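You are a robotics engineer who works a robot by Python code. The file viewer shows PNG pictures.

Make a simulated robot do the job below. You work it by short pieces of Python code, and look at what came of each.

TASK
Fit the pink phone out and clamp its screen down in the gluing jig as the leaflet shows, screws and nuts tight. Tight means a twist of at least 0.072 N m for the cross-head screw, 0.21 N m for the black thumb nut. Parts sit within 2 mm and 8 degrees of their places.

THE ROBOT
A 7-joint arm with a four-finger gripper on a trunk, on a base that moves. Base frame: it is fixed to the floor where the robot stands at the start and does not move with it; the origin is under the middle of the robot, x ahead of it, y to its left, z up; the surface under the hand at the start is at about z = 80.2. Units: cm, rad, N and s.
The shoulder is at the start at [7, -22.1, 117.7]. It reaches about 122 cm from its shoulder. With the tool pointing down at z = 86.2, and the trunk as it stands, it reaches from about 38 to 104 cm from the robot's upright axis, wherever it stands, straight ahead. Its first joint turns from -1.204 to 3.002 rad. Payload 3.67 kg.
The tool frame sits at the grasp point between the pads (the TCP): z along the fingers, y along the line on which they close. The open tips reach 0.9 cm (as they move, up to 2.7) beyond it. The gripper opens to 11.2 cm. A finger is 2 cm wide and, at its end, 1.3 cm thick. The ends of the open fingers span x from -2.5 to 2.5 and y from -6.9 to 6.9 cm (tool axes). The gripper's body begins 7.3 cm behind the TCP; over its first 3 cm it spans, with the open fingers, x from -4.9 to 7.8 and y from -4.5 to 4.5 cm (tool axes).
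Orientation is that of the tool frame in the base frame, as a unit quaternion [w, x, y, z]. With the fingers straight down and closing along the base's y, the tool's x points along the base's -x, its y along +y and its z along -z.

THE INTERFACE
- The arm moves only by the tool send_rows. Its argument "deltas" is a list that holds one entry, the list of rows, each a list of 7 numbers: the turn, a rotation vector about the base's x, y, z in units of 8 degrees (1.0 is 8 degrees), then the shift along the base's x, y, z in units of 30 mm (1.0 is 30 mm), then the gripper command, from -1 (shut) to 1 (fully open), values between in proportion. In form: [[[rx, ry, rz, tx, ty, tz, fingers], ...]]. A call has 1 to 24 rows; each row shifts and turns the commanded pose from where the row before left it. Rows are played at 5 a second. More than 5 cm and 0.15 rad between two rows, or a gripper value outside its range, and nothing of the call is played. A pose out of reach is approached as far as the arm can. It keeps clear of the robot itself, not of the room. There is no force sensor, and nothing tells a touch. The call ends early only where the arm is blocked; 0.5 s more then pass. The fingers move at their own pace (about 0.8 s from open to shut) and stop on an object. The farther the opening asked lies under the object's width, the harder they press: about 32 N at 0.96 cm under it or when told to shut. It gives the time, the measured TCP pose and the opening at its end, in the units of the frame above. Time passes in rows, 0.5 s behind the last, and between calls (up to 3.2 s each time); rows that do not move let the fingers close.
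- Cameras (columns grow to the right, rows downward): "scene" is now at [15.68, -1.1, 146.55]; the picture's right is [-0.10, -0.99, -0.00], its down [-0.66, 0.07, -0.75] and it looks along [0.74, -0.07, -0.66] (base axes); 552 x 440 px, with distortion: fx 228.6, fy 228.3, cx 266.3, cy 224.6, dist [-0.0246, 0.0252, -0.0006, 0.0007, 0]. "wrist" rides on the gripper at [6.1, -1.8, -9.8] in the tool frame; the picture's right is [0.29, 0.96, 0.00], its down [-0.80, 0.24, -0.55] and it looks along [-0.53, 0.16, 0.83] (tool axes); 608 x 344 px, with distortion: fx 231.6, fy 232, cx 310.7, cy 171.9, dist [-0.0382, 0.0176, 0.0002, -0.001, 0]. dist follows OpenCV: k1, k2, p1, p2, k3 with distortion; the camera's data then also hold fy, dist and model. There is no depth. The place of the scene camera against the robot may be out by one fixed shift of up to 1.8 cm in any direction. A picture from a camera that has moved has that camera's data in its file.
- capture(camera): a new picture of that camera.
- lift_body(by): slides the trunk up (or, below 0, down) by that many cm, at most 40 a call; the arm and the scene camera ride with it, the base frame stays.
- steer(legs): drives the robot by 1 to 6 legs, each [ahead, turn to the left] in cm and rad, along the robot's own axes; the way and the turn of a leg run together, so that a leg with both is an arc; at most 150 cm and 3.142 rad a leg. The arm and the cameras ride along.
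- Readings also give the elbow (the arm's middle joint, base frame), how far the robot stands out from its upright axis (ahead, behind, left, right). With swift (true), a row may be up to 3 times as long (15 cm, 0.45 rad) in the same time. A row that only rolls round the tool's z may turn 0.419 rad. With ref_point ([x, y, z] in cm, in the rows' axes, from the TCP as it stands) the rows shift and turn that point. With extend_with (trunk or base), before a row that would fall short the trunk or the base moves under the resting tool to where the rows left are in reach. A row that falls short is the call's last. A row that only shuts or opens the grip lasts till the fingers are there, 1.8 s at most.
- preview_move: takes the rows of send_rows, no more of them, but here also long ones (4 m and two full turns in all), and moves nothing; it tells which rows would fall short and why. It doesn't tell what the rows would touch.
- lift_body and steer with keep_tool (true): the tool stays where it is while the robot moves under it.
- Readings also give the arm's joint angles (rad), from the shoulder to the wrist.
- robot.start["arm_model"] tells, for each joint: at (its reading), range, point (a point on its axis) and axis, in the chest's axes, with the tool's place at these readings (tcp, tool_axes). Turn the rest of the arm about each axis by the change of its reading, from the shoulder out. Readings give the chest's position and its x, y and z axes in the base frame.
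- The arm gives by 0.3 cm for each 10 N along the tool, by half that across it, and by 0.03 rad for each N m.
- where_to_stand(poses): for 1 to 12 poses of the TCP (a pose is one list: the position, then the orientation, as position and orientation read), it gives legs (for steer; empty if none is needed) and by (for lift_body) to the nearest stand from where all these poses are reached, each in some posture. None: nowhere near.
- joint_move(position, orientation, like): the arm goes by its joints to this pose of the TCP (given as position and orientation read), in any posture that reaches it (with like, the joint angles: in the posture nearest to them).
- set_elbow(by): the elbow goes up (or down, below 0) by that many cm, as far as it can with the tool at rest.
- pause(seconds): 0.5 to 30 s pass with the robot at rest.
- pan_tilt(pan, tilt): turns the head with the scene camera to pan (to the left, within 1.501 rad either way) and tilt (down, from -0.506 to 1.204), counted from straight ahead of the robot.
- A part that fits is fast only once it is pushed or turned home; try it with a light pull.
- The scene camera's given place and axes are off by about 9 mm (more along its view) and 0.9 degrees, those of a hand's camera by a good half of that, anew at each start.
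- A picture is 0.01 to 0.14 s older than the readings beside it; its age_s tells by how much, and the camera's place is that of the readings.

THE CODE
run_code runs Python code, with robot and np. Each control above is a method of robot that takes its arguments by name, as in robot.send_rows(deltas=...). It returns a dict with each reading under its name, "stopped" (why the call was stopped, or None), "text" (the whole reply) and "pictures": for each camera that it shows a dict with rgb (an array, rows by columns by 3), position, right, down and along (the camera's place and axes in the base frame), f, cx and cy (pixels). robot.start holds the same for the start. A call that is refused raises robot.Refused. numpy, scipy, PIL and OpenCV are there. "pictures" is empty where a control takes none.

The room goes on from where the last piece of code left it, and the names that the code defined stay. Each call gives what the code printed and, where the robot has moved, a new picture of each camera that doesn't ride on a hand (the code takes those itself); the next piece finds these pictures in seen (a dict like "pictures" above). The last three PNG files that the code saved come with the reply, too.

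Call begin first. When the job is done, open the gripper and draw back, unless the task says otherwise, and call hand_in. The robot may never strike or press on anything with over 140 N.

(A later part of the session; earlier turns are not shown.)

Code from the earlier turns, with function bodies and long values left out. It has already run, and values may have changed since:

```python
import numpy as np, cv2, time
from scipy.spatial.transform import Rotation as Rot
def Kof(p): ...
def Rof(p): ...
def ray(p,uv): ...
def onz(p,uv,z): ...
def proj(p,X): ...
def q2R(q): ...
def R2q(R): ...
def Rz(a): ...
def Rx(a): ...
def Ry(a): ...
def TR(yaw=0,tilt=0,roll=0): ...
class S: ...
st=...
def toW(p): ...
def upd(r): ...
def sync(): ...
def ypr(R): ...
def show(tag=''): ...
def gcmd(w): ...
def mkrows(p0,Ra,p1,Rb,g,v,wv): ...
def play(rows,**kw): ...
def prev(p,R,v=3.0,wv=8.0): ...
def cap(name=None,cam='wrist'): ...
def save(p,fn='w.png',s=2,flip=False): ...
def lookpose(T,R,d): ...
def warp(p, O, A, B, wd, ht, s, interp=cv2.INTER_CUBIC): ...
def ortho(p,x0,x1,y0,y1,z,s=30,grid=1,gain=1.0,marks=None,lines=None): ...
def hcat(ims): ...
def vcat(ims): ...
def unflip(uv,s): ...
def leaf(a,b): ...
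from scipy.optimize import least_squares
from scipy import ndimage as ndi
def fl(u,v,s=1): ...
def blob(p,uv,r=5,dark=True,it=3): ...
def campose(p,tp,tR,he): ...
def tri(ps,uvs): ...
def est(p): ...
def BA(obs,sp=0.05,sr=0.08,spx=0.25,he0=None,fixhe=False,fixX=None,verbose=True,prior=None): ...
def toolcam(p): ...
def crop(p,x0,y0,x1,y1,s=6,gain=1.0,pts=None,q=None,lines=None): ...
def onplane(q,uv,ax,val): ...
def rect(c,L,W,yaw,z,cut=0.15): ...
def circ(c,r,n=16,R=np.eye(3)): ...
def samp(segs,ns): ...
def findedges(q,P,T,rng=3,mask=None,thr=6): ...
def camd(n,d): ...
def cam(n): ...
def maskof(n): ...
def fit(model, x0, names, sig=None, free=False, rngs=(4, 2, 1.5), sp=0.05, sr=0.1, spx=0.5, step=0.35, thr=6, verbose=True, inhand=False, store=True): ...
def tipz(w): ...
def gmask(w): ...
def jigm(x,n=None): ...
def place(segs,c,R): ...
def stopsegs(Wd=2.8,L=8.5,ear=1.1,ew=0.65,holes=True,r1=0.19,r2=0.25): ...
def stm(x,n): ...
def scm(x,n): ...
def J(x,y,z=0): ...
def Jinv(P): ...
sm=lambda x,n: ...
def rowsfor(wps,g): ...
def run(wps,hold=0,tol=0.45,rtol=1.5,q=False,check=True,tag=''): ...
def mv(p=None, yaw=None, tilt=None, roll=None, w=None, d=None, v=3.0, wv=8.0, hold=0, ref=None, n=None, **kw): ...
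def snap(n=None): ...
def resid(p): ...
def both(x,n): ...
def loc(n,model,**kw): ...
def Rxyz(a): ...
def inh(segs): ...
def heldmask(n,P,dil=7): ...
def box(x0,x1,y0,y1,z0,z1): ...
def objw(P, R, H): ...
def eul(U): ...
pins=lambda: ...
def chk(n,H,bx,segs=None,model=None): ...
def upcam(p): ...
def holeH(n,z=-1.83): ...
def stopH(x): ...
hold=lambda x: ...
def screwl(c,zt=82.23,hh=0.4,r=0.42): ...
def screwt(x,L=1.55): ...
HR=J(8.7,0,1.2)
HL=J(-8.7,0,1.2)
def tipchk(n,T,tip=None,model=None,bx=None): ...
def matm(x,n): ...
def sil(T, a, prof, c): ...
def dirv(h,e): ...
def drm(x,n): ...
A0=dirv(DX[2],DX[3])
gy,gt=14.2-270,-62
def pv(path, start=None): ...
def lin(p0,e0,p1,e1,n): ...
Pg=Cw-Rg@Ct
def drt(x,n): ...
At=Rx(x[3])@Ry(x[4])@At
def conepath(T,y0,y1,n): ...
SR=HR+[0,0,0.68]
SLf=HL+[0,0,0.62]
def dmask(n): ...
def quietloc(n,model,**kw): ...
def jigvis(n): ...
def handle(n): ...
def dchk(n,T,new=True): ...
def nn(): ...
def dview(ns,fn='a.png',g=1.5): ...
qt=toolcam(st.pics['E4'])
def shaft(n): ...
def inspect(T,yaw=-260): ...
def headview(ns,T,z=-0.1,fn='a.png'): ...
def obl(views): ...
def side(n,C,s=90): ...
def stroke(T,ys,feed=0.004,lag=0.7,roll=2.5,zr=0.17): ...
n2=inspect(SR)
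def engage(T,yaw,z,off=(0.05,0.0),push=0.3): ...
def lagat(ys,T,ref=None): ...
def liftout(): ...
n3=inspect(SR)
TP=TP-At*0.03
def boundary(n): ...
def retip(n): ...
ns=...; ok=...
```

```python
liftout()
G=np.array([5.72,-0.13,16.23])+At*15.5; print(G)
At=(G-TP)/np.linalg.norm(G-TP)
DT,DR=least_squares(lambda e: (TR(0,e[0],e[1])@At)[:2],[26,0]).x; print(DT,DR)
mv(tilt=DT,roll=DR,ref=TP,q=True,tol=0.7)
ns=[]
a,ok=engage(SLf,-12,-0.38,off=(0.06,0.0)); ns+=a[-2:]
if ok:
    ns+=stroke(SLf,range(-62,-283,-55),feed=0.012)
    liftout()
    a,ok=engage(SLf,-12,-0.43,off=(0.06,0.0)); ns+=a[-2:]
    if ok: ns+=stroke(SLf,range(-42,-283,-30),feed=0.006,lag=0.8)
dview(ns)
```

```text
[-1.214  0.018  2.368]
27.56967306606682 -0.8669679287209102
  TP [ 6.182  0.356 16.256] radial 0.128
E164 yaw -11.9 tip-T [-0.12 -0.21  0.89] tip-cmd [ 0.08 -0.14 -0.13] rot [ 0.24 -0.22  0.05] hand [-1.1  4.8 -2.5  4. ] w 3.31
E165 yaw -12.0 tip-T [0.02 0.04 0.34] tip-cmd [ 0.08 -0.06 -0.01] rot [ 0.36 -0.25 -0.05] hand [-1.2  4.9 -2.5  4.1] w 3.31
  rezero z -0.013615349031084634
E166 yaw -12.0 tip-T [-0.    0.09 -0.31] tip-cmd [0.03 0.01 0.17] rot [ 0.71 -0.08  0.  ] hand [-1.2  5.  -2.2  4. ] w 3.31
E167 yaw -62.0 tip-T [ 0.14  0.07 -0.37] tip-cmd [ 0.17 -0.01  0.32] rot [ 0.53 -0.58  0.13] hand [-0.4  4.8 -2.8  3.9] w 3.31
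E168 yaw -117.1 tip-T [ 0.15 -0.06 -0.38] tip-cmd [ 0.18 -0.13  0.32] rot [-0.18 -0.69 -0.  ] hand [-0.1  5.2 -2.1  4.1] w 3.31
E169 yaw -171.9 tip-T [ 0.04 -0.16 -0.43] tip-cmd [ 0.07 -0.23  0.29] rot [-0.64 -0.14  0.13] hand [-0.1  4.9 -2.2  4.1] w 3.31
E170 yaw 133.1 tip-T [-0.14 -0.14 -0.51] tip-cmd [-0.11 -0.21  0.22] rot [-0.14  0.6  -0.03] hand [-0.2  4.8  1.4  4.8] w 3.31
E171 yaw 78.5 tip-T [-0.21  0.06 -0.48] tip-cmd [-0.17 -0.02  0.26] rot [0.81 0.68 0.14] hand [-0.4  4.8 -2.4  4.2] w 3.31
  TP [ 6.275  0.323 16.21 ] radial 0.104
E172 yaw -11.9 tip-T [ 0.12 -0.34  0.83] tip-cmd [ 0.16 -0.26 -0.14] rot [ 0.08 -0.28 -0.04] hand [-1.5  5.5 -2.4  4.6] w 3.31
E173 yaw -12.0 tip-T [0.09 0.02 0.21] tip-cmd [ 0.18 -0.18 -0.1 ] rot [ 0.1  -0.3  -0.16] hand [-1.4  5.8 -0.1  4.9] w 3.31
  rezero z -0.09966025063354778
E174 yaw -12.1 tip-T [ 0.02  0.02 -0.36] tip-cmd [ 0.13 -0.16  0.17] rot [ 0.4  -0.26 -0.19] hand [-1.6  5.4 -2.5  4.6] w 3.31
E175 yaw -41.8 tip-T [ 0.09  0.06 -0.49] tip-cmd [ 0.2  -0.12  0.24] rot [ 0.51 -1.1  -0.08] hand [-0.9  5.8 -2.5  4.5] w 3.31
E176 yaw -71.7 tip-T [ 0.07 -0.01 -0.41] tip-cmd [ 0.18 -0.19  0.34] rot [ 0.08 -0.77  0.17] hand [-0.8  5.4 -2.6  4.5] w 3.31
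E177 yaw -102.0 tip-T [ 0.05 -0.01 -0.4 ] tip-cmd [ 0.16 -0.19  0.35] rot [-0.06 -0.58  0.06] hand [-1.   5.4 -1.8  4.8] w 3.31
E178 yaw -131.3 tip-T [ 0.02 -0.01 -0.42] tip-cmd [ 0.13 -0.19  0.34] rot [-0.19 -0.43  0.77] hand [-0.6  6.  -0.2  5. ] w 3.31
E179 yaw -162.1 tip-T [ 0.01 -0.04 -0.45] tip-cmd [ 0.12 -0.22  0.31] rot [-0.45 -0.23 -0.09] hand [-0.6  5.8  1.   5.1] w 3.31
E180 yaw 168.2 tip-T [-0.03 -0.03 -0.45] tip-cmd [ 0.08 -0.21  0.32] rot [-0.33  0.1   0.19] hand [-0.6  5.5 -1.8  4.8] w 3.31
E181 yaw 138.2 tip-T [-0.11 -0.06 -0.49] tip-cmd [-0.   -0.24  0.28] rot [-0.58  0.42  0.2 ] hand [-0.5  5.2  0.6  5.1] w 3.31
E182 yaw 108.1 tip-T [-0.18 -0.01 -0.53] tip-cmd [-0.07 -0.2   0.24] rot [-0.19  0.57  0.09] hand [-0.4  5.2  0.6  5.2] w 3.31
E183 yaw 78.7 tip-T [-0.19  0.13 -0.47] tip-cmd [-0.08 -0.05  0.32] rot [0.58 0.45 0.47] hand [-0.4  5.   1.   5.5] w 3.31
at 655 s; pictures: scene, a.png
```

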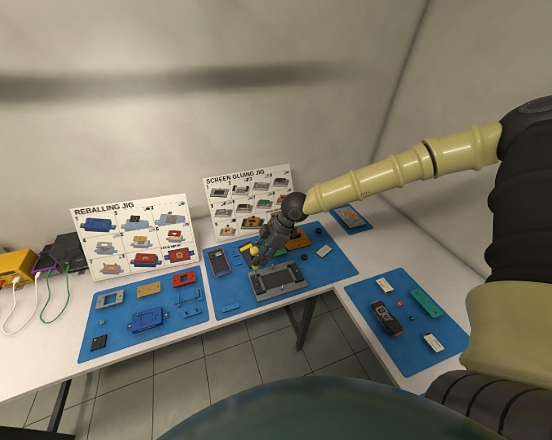

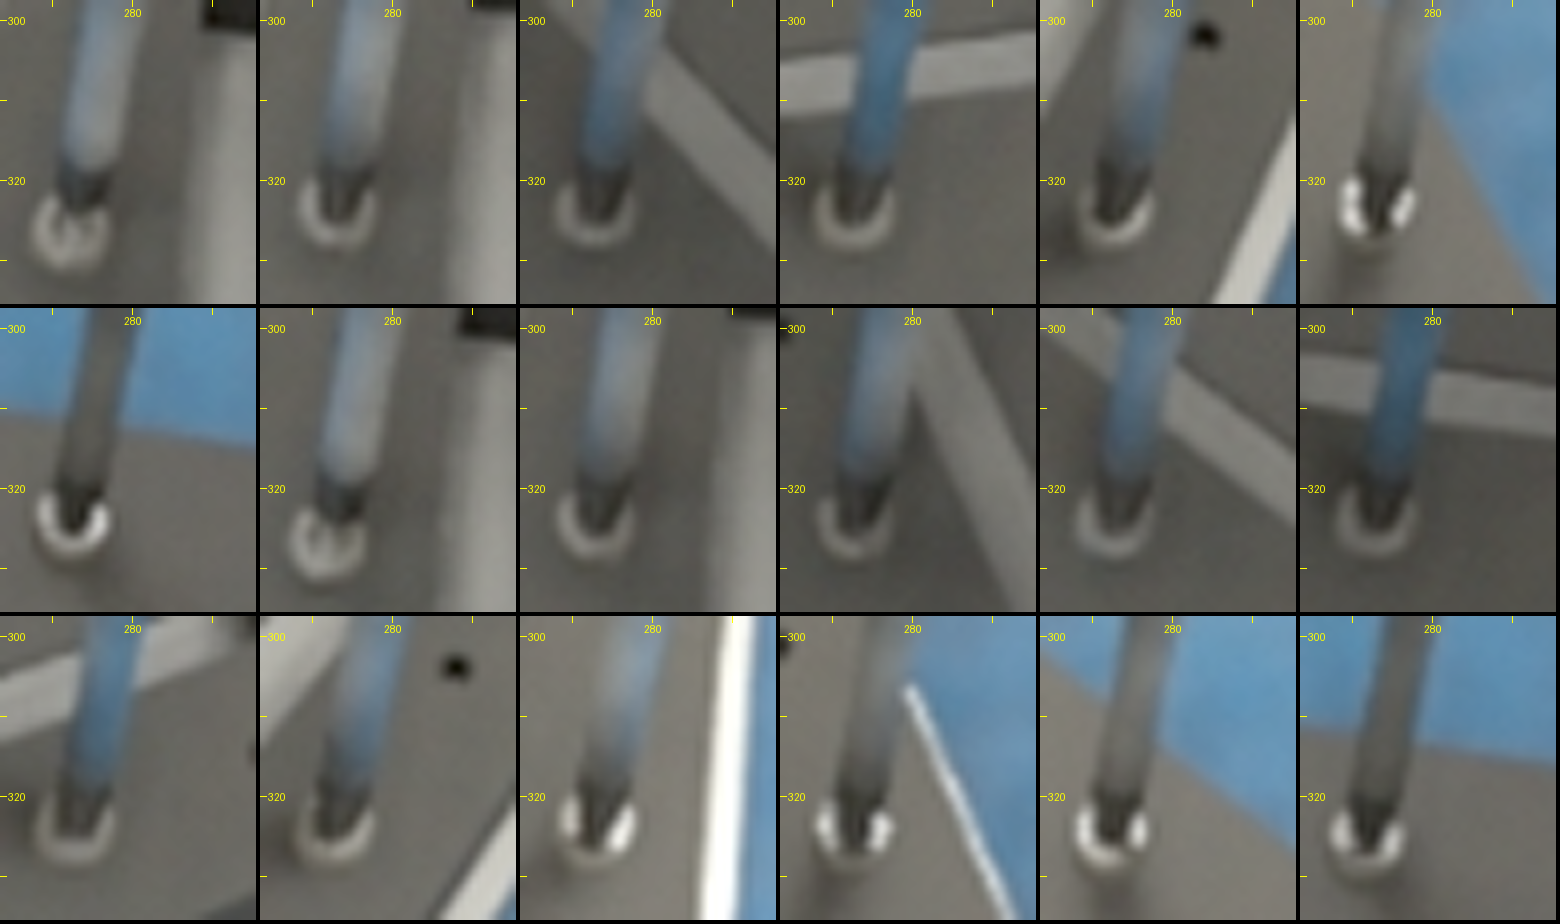

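```python
def tighten(T,ys,goal=0.85,k=4):
    ns=[]; L=[]; zs=[]
    for y in ys:
        mv(yaw=y,d=(0,0,-0.002),ref=TP,wv=5,hold=1,q=True,rtol=4,tol=0.9); n=nn(); ns.append(n); e=dchk(n,T); zs.append(e[2])
        p=st.pics[n]; L.append(Rot.from_matrix(p['eR']@p['cR'].T).as_rotvec(degrees=True)[2])
        if len(L)>=k and np.mean(L[-k:])>goal or L[-1]>1.8 or abs(handle(n)[0]+0.7)>3 or e[2]>min(zs)+0.2: print('stop'); break
    print(np.round(L,2)); return ns
liftout()
At=(G-TP)/np.linalg.norm(G-TP)
DT,DR=least_squares(lambda e: (TR(0,e[0],e[1])@At)[:2],[26,0]).x; print(DT,DR)
mv(tilt=DT,roll=DR,ref=TP,q=True,tol=0.7)
ns,ok=engage(SLf,-12,-0.46,off=(0.06,0.0))
if ok: ns+=tighten(SLf,range(-25,-276,-10))
dview(ns[-12:])
```

```text
28.410926898885847 -1.26243983533038
  TP [ 6.389  0.402 16.152] radial 0.128
E184 yaw -12.3 tip-T [-0.08 -0.26  0.72] tip-cmd [ 0.08 -0.18 -0.22] rot [ 0.14 -0.09 -0.37] hand [-1.5  5.8 -3.2  5.1] w 3.31
E185 yaw -12.4 tip-T [ 0.08 -0.05  0.12] tip-cmd [ 0.12 -0.17 -0.23] rot [ 0.17 -0.03 -0.39] hand [-1.6  5.6 -0.9  5.6] w 3.31
  rezero z -0.23317502380371025
E186 yaw -12.4 tip-T [-0.02  0.08 -0.4 ] tip-cmd [ 0.04 -0.08  0.16] rot [ 0.67 -0.04 -0.38] hand [-1.5  5.9  0.4  5.8] w 3.31
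E187 yaw -24.6 tip-T [ 0.02  0.08 -0.43] tip-cmd [ 0.08 -0.08  0.33] rot [ 0.56 -0.5   0.25] hand [-1.1  6.   0.5  5.8] w 3.31
E188 yaw -34.6 tip-T [ 0.05  0.09 -0.45] tip-cmd [ 0.11 -0.07  0.32] rot [ 0.46 -0.31  0.43] hand [-0.9  6.  -2.5  5.2] w 3.31
E189 yaw -44.6 tip-T [ 0.07  0.09 -0.44] tip-cmd [ 0.12 -0.07  0.33] rot [ 0.56 -0.6   0.41] hand [-0.5  6.  -3.   5.1] w 3.31
E190 yaw -54.5 tip-T [ 0.07  0.07 -0.43] tip-cmd [ 0.13 -0.09  0.33] rot [ 0.28 -0.46  0.52] hand [-0.9  5.9 -3.   5.1] w 3.31
E191 yaw -64.2 tip-T [ 0.08  0.05 -0.42] tip-cmd [ 0.14 -0.11  0.35] rot [ 0.24 -0.6   0.78] hand [-0.5  5.9 -2.9  5.1] w 3.31
E192 yaw -74.4 tip-T [ 0.1   0.05 -0.44] tip-cmd [ 0.15 -0.11  0.33] rot [ 0.23 -0.76  0.64] hand [-0.6  5.8 -3.   5.1] w 3.31
E193 yaw -83.8 tip-T [ 0.09  0.05 -0.43] tip-cmd [ 0.15 -0.11  0.35] rot [-0.01 -0.68  1.15] hand [-0.6  5.8  0.1  5.8] w 3.31
E194 yaw -94.5 tip-T [ 0.08  0.03 -0.41] tip-cmd [ 0.14 -0.13  0.36] rot [-0.11 -0.32  0.44] hand [-0.6  5.8 -0.2  5.8] w 3.31
E195 yaw -104.5 tip-T [ 0.1   0.03 -0.42] tip-cmd [ 0.16 -0.13  0.36] rot [-0.09 -0.63  0.54] hand [-0.6  5.8 -1.2  5.5] w 3.31
E196 yaw -113.8 tip-T [ 0.09  0.02 -0.42] tip-cmd [ 0.15 -0.14  0.36] rot [-0.21 -0.38  1.17] hand [-0.5  6.   0.5  5.9] w 3.31
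E197 yaw -124.2 tip-T [ 0.09 -0.   -0.45] tip-cmd [ 0.15 -0.16  0.33] rot [-0.5  -0.51  0.72] hand [-0.5  6.   0.4  5.9] w 3.31
E198 yaw -134.2 tip-T [ 0.1  -0.03 -0.46] tip-cmd [ 0.16 -0.19  0.32] rot [-0.44 -0.35  0.79] hand [-0.4  6.   0.1  5.8] w 3.31
E199 yaw -143.2 tip-T [ 0.12 -0.02 -0.49] tip-cmd [ 0.18 -0.18  0.3 ] rot [-0.39 -0.43  1.82] hand [ 0.1  6.  -2.6  5.9] w 3.38
stop
[0.23 0.31 0.47 0.37 0.69 0.47 0.75 0.45 0.41 0.89 0.7  0.63 1.86]
at 679 s; pictures: scene, a.png
```

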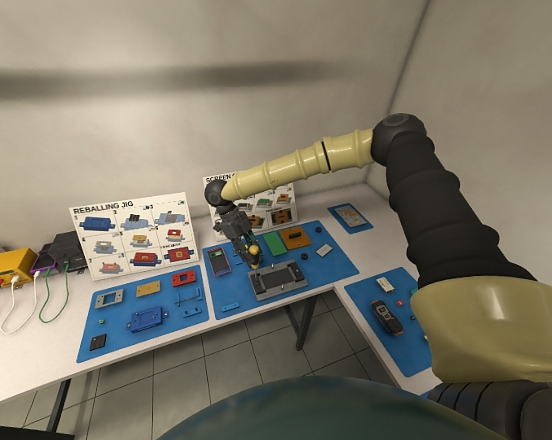

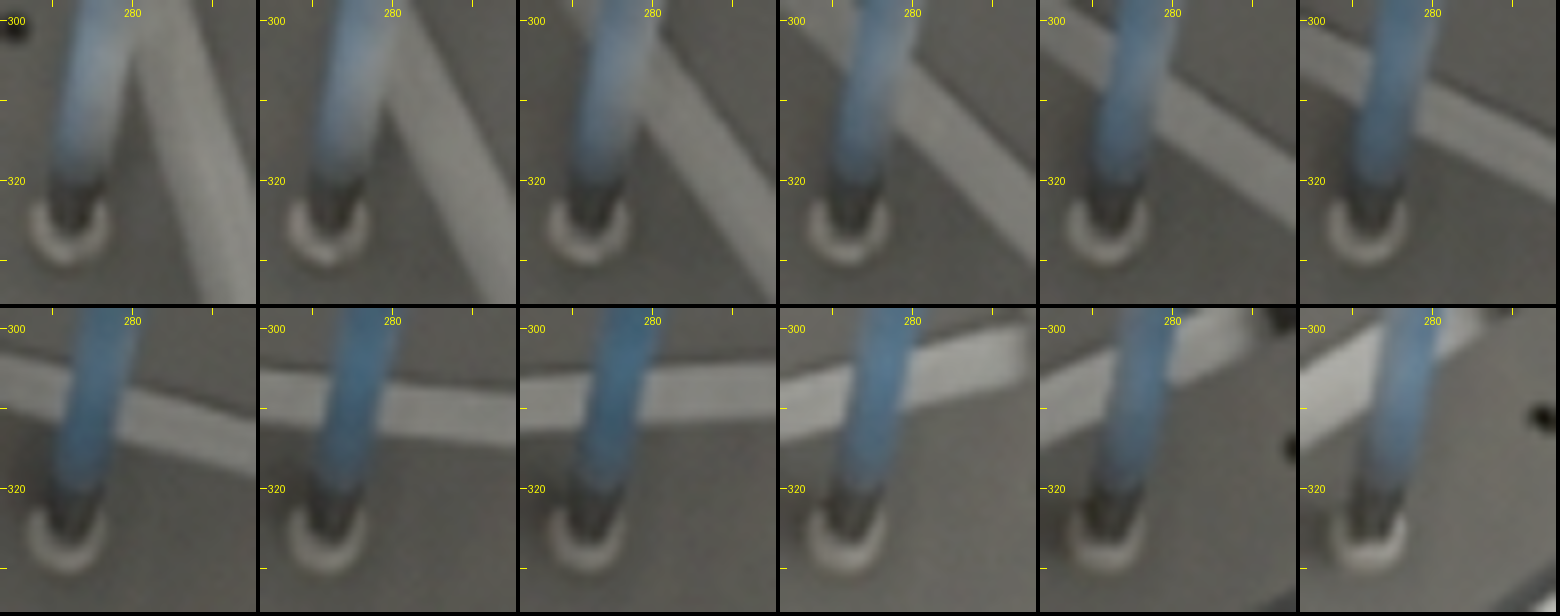

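```python
lagat((-141,-143,-145,-146),SLf)
```

```text
E200 yaw -141.3 tip-T [ 0.11 -0.01 -0.51] tip-cmd [ 0.17 -0.17  0.27] rot [-0.17 -0.49 -0.17] hand [ 0.2  6.  -2.5  5.9] w 3.38
     cmd -141 lag read 0.02 j7 0.463
E201 yaw -142.7 tip-T [ 0.11  0.01 -0.48] tip-cmd [ 0.17 -0.15  0.3 ] rot [-0.28 -0.24  0.28] hand [ 0.2  6.  -2.6  5.8] w 3.38
     cmd -143 lag read 0.24 j7 0.478
E202 yaw -143.5 tip-T [ 0.11 -0.   -0.49] tip-cmd [ 0.17 -0.16  0.3 ] rot [-0.36 -0.23  1.49] hand [ 0.4  6.  -2.5  5.9] w 3.38
     cmd -145 lag read 1.56 j7 0.483
E203 yaw -144.0 tip-T [ 0.11  0.01 -0.48] tip-cmd [ 0.17 -0.15  0.3 ] rot [-0.16 -0.34  2.11] hand [ 0.4  6.  -2.6  5.6] w 3.38
     cmd -146 lag read 2.18 j7 0.494
at 682 s; pictures: scene
```

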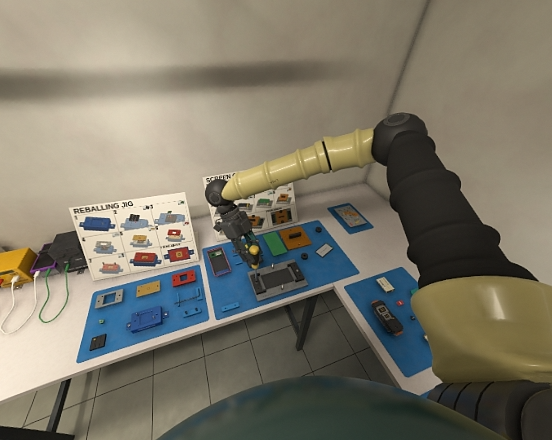

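```python
mv(yaw=-142,ref=TP,hold=1,q=True,rtol=3,tol=0.9)
liftout()
mv(d=(0,0,2.2),q=True,tol=0.7)
mv(SR+[0,0,3.5],yaw=-64,ref=TP,q=True,tol=0.7)
ns,ok=engage(SR,-64,-0.50,off=(0.06,0.0))
def tighten2(T,ys):
    ns=[]; L=[]
    for y in ys:
        mv(yaw=y,ref=TP,wv=5,hold=1,q=True,rtol=5,tol=0.9); n=nn(); ns.append(n); e=dchk(n,T)
        p=st.pics[n]; L.append(Rot.from_matrix(p['eR']@p['cR'].T).as_rotvec(degrees=True)[2])
        if L[-1]>1.7 or abs(handle(n)[0])>3 or e[2]>-0.3: print('stop'); break
    print(np.round(L,2)); return ns
if ok: ns+=tighten2(SR,np.arange(st.e[0]-4,st.e[0]-70,-3))
dview(ns[-12:])
```

```text
TP [ 6.382  0.344 16.156] radial -0.008
E204 yaw -64.1 tip-T [ 0.24 -0.28  0.9 ] tip-cmd [ 0.26 -0.26  0.  ] rot [-0.21 -0.41 -0.3 ] hand [ 0.2  6.  -2.4  5.8] w 3.38
E205 yaw -64.1 tip-T [ 0.09 -0.06  0.16] tip-cmd [ 0.25 -0.27  0.06] rot [-0.21 -0.46 -0.3 ] hand [ 0.2  6.  -2.5  5.6] w 3.38
  rezero z 0.058050686469329094
E206 yaw -64.1 tip-T [ 0.06  0.   -0.46] tip-cmd [ 0.24 -0.24  0.14] rot [-0.02 -0.53 -0.26] hand [ 0.4  6.  -2.5  5.8] w 3.38
E207 yaw -67.3 tip-T [ 0.05  0.03 -0.51] tip-cmd [ 0.23 -0.22  0.29] rot [ 0.05 -0.79  0.51] hand [ 0.1  6.  -2.2  5.8] w 3.38
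E208 yaw -70.1 tip-T [ 0.05  0.03 -0.52] tip-cmd [ 0.23 -0.21  0.28] rot [-0.21 -0.66  0.64] hand [ 0.   6.  -2.4  5.6] w 3.38
E209 yaw -73.2 tip-T [ 0.03  0.02 -0.49] tip-cmd [ 0.21 -0.22  0.31] rot [-0.09 -0.64  0.65] hand [ 0.1  6.  -2.4  5.6] w 3.38
E210 yaw -75.9 tip-T [ 0.03  0.03 -0.51] tip-cmd [ 0.21 -0.21  0.29] rot [-0.29 -0.64  0.84] hand [ 0.   6.  -2.5  5.6] w 3.38
E211 yaw -79.0 tip-T [ 0.04  0.03 -0.51] tip-cmd [ 0.23 -0.22  0.29] rot [-0.11 -0.8   0.84] hand [ 0.1  6.  -2.6  5.5] w 3.38
E212 yaw -81.0 tip-T [-0.08  0.07 -0.49] tip-cmd [ 0.1  -0.18  0.31] rot [-0.18 -0.6   1.85] hand [ 0.1  6.  -2.4  5.1] w 3.38
stop
[0.51 0.62 0.7  0.86 0.87 1.82]
at 696 s; pictures: scene, a.png
```

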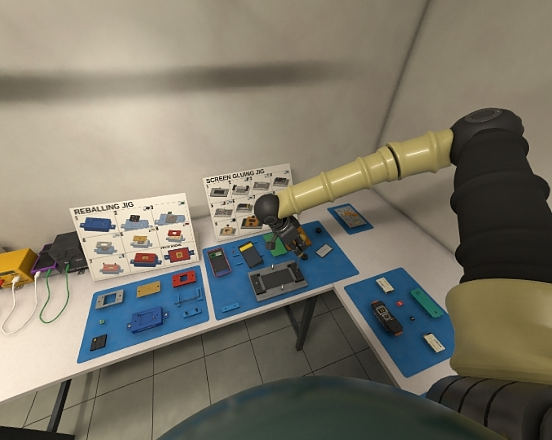

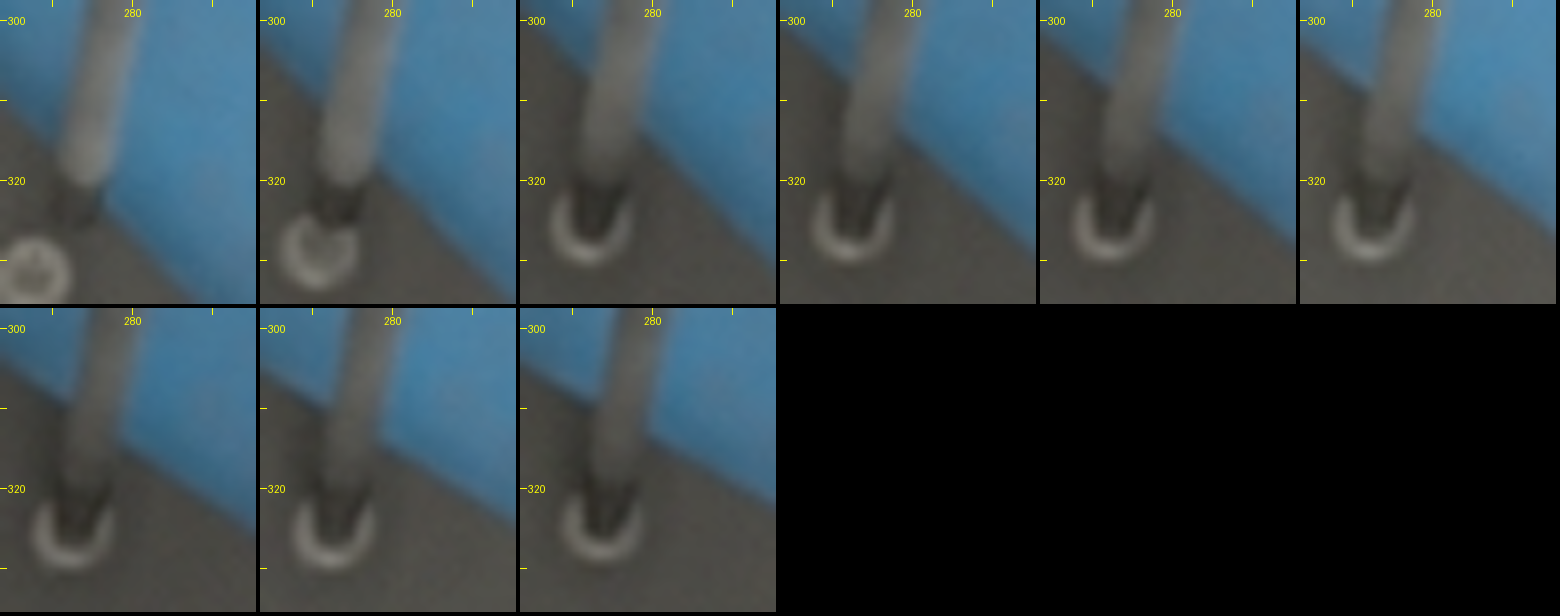

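```python
lagat((-80,-83,-84),SR)
mv(yaw=-80,ref=TP,hold=1,q=True,rtol=3,tol=0.9)
liftout()
st.cp=st.cp+[0.12,-0.12,0]
mv(d=(0,0,4),q=True,tol=0.7)
At=(G-TP)/np.linalg.norm(G-TP)
py,pt=least_squares(lambda e: TR(e[0],e[1],0)@At-A0,[gy,-58]).x; print(py,pt)
Tb=np.array([104.24,52.94,80.7])+0.4*np.array([.97,.245,0]); Pb=Tb-TR(py,pt)@TP; print(Pb,Pg, Pb+TR(py,pt)@np.array((-2.45,0,2.6)))
mv((84,50,105),yaw=-200,tol=0.7)
pv(lin(st.cp,st.e,(86,48,103),(py+20,-30,0),8)+lin((86,48,103),(py+20,-30,0),Pb+[0,0,8],(py,pt,0),8)+lin(Pb+[0,0,8],(py,pt,0),Pb,(py,pt,0),4))
```

```text
E213 yaw -80.1 tip-T [-0.13  0.07 -0.46] tip-cmd [ 0.06 -0.17  0.34] rot [ 0.18 -0.57 -0.09] hand [ 0.1  6.  -1.9  5.2] w 3.38
     cmd -80 lag read -0.05 j7 -0.45
E214 yaw -81.3 tip-T [-0.09  0.09 -0.48] tip-cmd [ 0.09 -0.15  0.32] rot [ 0.01 -0.57  1.67] hand [ 0.2  5.9 -2.1  5.1] w 3.38
     cmd -83 lag read 1.71 j7 -0.436
E215 yaw -82.2 tip-T [-0.14  0.13 -0.5 ] tip-cmd [ 0.05 -0.12  0.3 ] rot [-0.14 -0.35  1.73] hand [ 0.2  5.8 -1.4  5. ] w 3.39
     cmd -84 lag read 1.74 j7 -0.433
-254.52682489820342 -57.982280940456604
[88.073 48.812 83.854] [87.831 48.775 83.88 ] [88.946 49.054 80.398]
 p [ 84.022  49.876 104.91 ] err [ 0.022 -0.124 -0.09 ] ypr [159.9  28.5  -1.6] rerr [-0.01  0.28 -0.27] w 3.39 j [1.91 1.11 1.   1.88 2.08 1.51 1.  ] t 704.7 
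every row is in reach
at 705 s; pictures: scene
```

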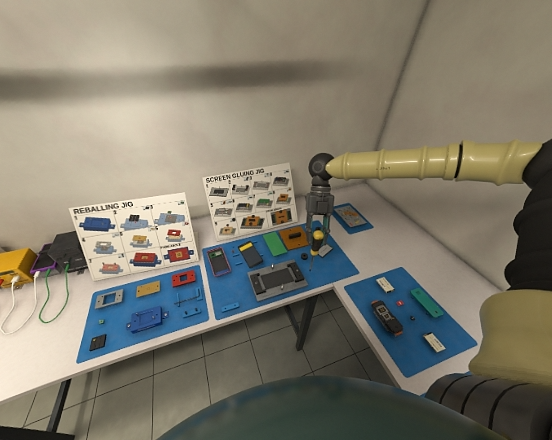

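```python
mv((86,48,103),py+20,-30,0,wv=6,tol=0.7)
mv(Pb+[0,0,8],py,pt,0,wv=6,tol=0.7)
mv(Pb+[0,0,1.5],v=1.5,hold=2,tol=0.7)
p=snap('E220'); print(p['ep']-p['cp'])
mv(Pb+[0,0,0.1]-(p['ep']-p['cp']),v=0.3,hold=2,tol=0.7)
p=snap('E221'); print(p['ep']-p['cp'])
crop(p,60,40,540,344,3,1.3).save('a.png')
```

```text
p [ 86.038  47.839 102.84 ] err [ 0.038 -0.161 -0.16 ] ypr [125.3 -29.8  -0.3] rerr [ 0.08  0.33 -0.04] w 3.39 j [1.98 1.15 0.87 2.35 1.02 1.52 2.21] t 707.6 
 p [88.06  48.652 91.66 ] err [-0.013 -0.16  -0.194] ypr [105.2 -57.7  -0.6] rerr [0.23 0.35 0.19] w 3.39 j [1.66 0.83 0.79 2.15 0.81 1.89 2.79] t 709.7 
 p [87.956 48.841 85.14 ] err [-0.117  0.029 -0.214] ypr [105.2 -57.7  -0.6] rerr [0.23 0.35 0.19] w 3.39 j [1.56 0.78 0.77 2.06 0.77 1.84 2.84] t 711.2 
[-0.064  0.004 -0.126]
 p [88.108 48.742 84.01 ] err [-0.029 -0.066 -0.07 ] ypr [105.2 -57.5  -0.8] rerr [0.27 0.56 0.41] w 3.39 j [1.54 0.77 0.77 2.04 0.76 1.83 2.84] t 712.7 
[ 0.011 -0.021 -0.069]
at 713 s; pictures: scene, a.png
```

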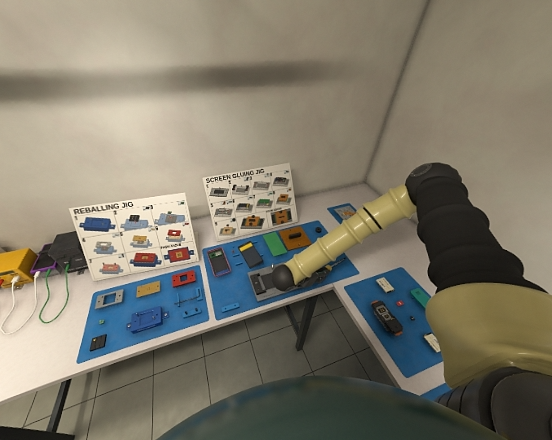

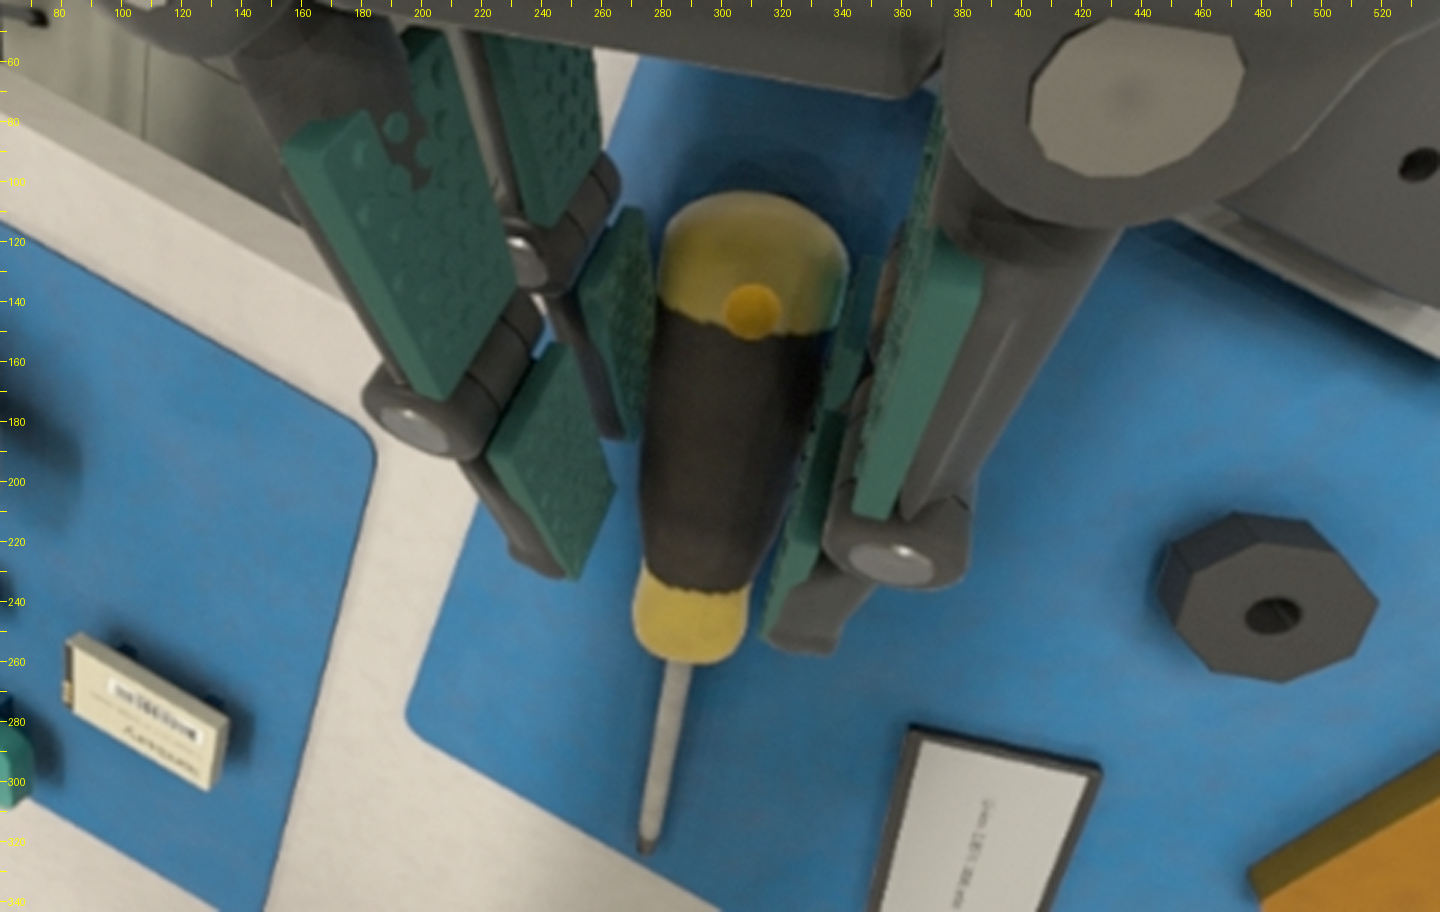

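```python
mv(d=(0,0,-0.12),hold=1,tol=0.7,q=True)
mv(w=3.8,hold=6,tol=0.7,q=True); snap('E222')
mv(w=4.7,hold=6,tol=0.7,q=True); snap('E223')
mv(d=(0,0,4),v=0.8,hold=3,tol=0.7); snap('E224')
mv(d=(0,0,6),q=True,tol=0.7)
mv(tilt=0,wv=6,tol=0.7)
hcat([crop(st.pics[n],220,80,380,344,3.3,1.3) for n in ('E222','E223','E224')]).save('a.png')
```

```text
p [88.06  48.652 87.86 ] err [-0.077 -0.156 -0.1  ] ypr [105.1 -57.6  -0.7] rerr [0.26 0.49 0.23] w 4.7 j [1.6  0.8  0.78 2.1  0.78 1.86 2.82] t 718.5 
 p [88.165 48.592 93.84 ] err [ 0.028 -0.217 -0.12 ] ypr [105.4   0.3  -0.3] rerr [ 0.16  0.38 -0.04] w 4.7 j [1.78 1.26 0.98 2.1  1.43 1.2  2.15] t 722.4
at 722 s; pictures: scene, a.png
```

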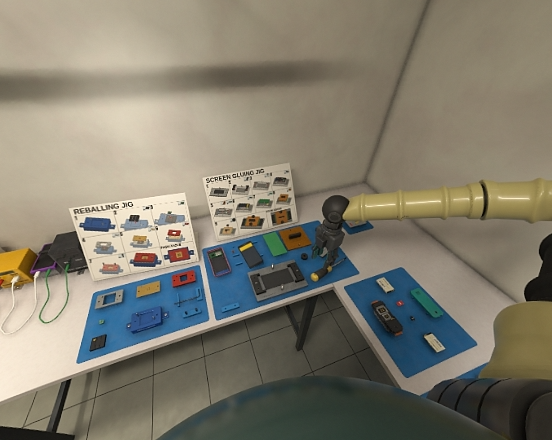

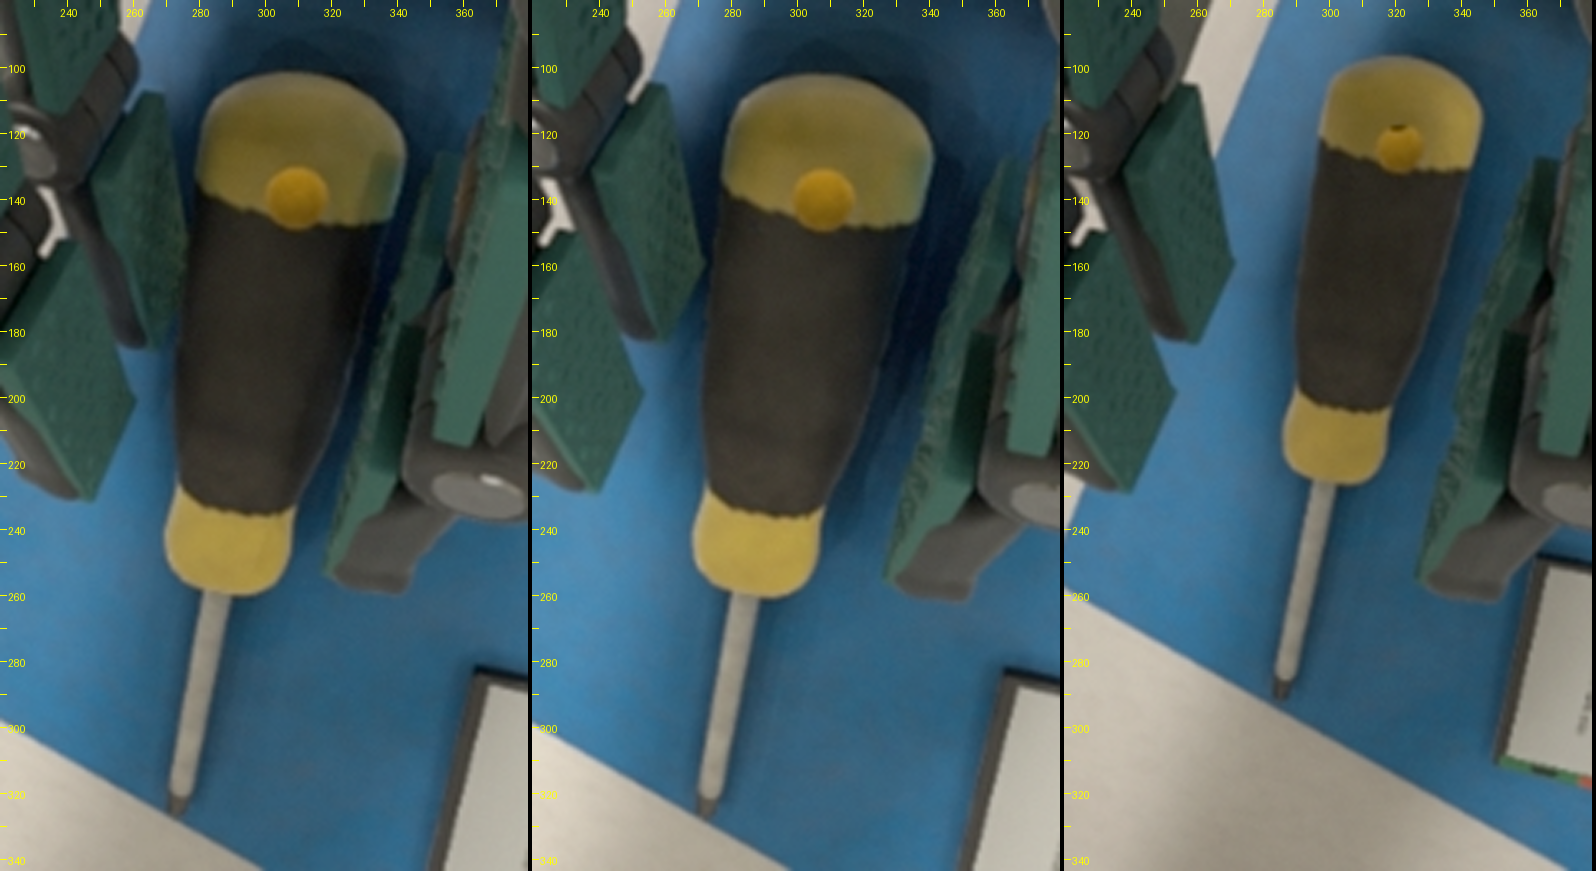

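```python
mv(w=11.2,q=True,tol=0.7)
E=[];names=[]
for i,(P,yaw,tilt) in enumerate([((79,57,87),-180,15),((71,55,90),-180,-15),((66,52,88),-90,0),((74,52,87),-90,15),((73,51,90),0,-15),((64,50,87),0,15)]):
    mv(P,yaw,tilt,0,hold=2,q=True,tol=0.7); n='W%d'%i; p=snap(n); names.append(n); P_,R_=quietloc(n,jigvis(n))
    E.append(np.r_[P_-p['cp'],Rot.from_matrix(R_@p['cR'].T).as_rotvec(degrees=True),P_-(p['tp'])])
E=np.array(E); print(E,E.mean(0))
st.cp=st.cp+E.mean(0)[:3]
vcat([hcat([side(n,C) for n in names]) for C in (HR,HL)]).save('b.png')
ims=[]
for i,(P,yaw,tilt) in enumerate([((53,66,88),0,0),((53,71,90),0,-20),((60,73,86),0,-10),((68,68,89),0,-15),((56,73,87),-60,0),((62,70,89),-90,-10),((58,69,88),50,0),((54,69,88),-30,0)]):
    mv(P,yaw,tilt,0,hold=2,q=True); p=snap('P%d'%i); ims.append(p['rgb'][::-1,::-1])
vcat([hcat(ims[0:2]),hcat(ims[2:4]),hcat(ims[4:6]),hcat(ims[6:])]).save('a.png')
```

```text
[[-0.048  0.097 -0.171 -0.292  0.005 -0.135  0.027  0.091  0.079]
 [-0.122  0.071 -0.181 -0.276  0.355 -0.2    0.058 -0.052 -0.121]
 [-0.059 -0.007 -0.134 -0.012 -0.327  0.189 -0.063 -0.055 -0.124]
 [-0.109 -0.025 -0.238 -0.189 -0.24  -0.138  0.062  0.012 -0.088]
 [-0.054 -0.087 -0.134  0.426 -0.243 -0.083 -0.079  0.139  0.136]
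 [-0.002 -0.126 -0.133  0.109 -0.098  0.119  0.001  0.152  0.037]] [-0.066 -0.013 -0.165 -0.039 -0.091 -0.041  0.001  0.048 -0.014]
at 753 s; pictures: scene, b.png, a.png
```

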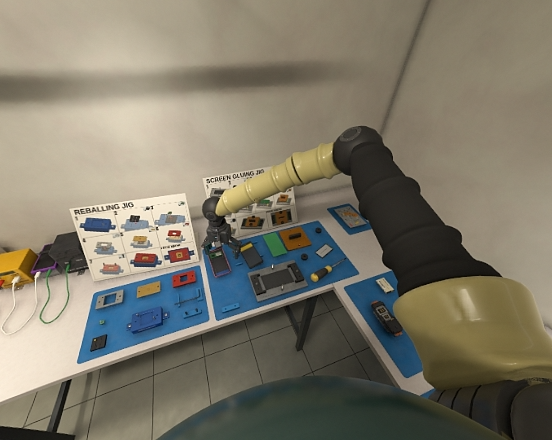

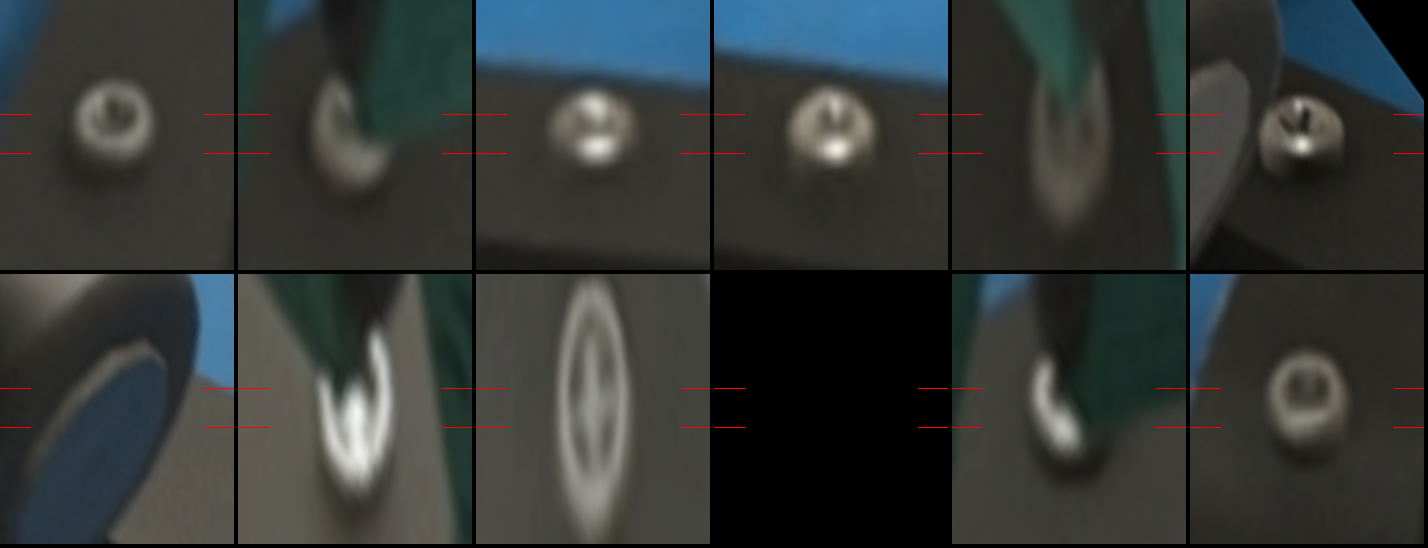

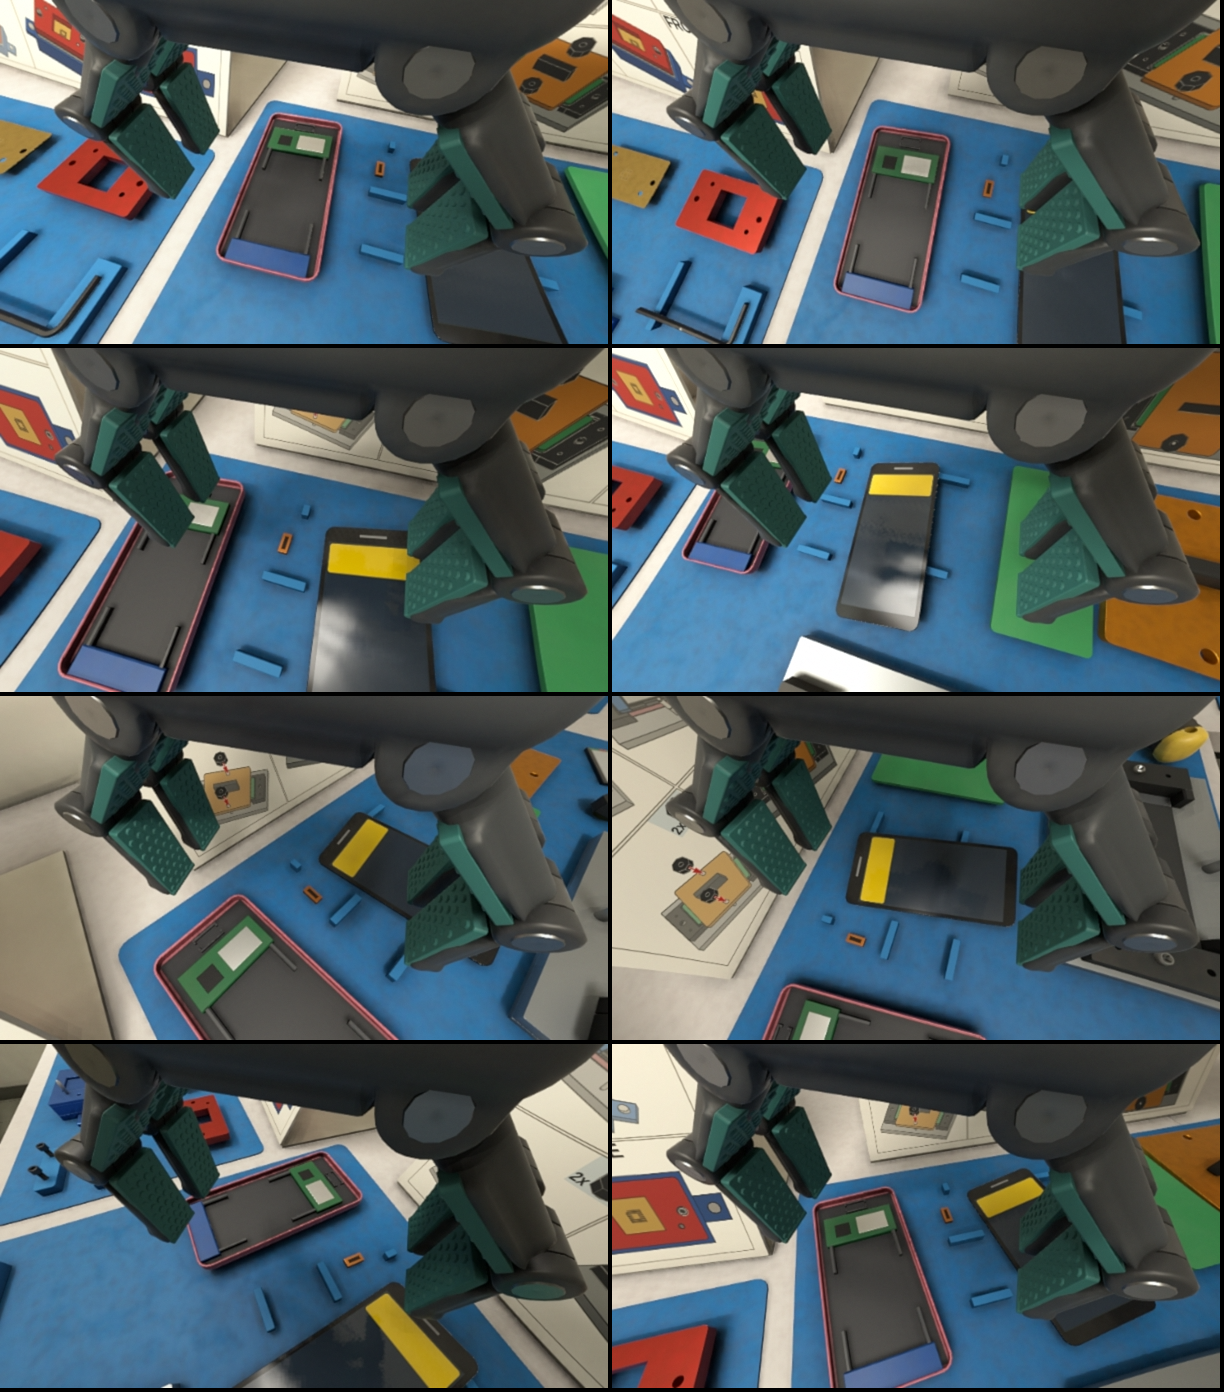

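```python
hcat([ortho(cam(n),45,57,60,79,80.9,s=42,gain=1.4) for n in ('P1','P7','P6')]).save('a.png')
hcat([ortho(cam(n),55,73,59,79,80.7,s=42,gain=1.4) for n in ('P3','P5')]).save('b.png')
```

```text
at 753 s; pictures: a.png, b.png
```

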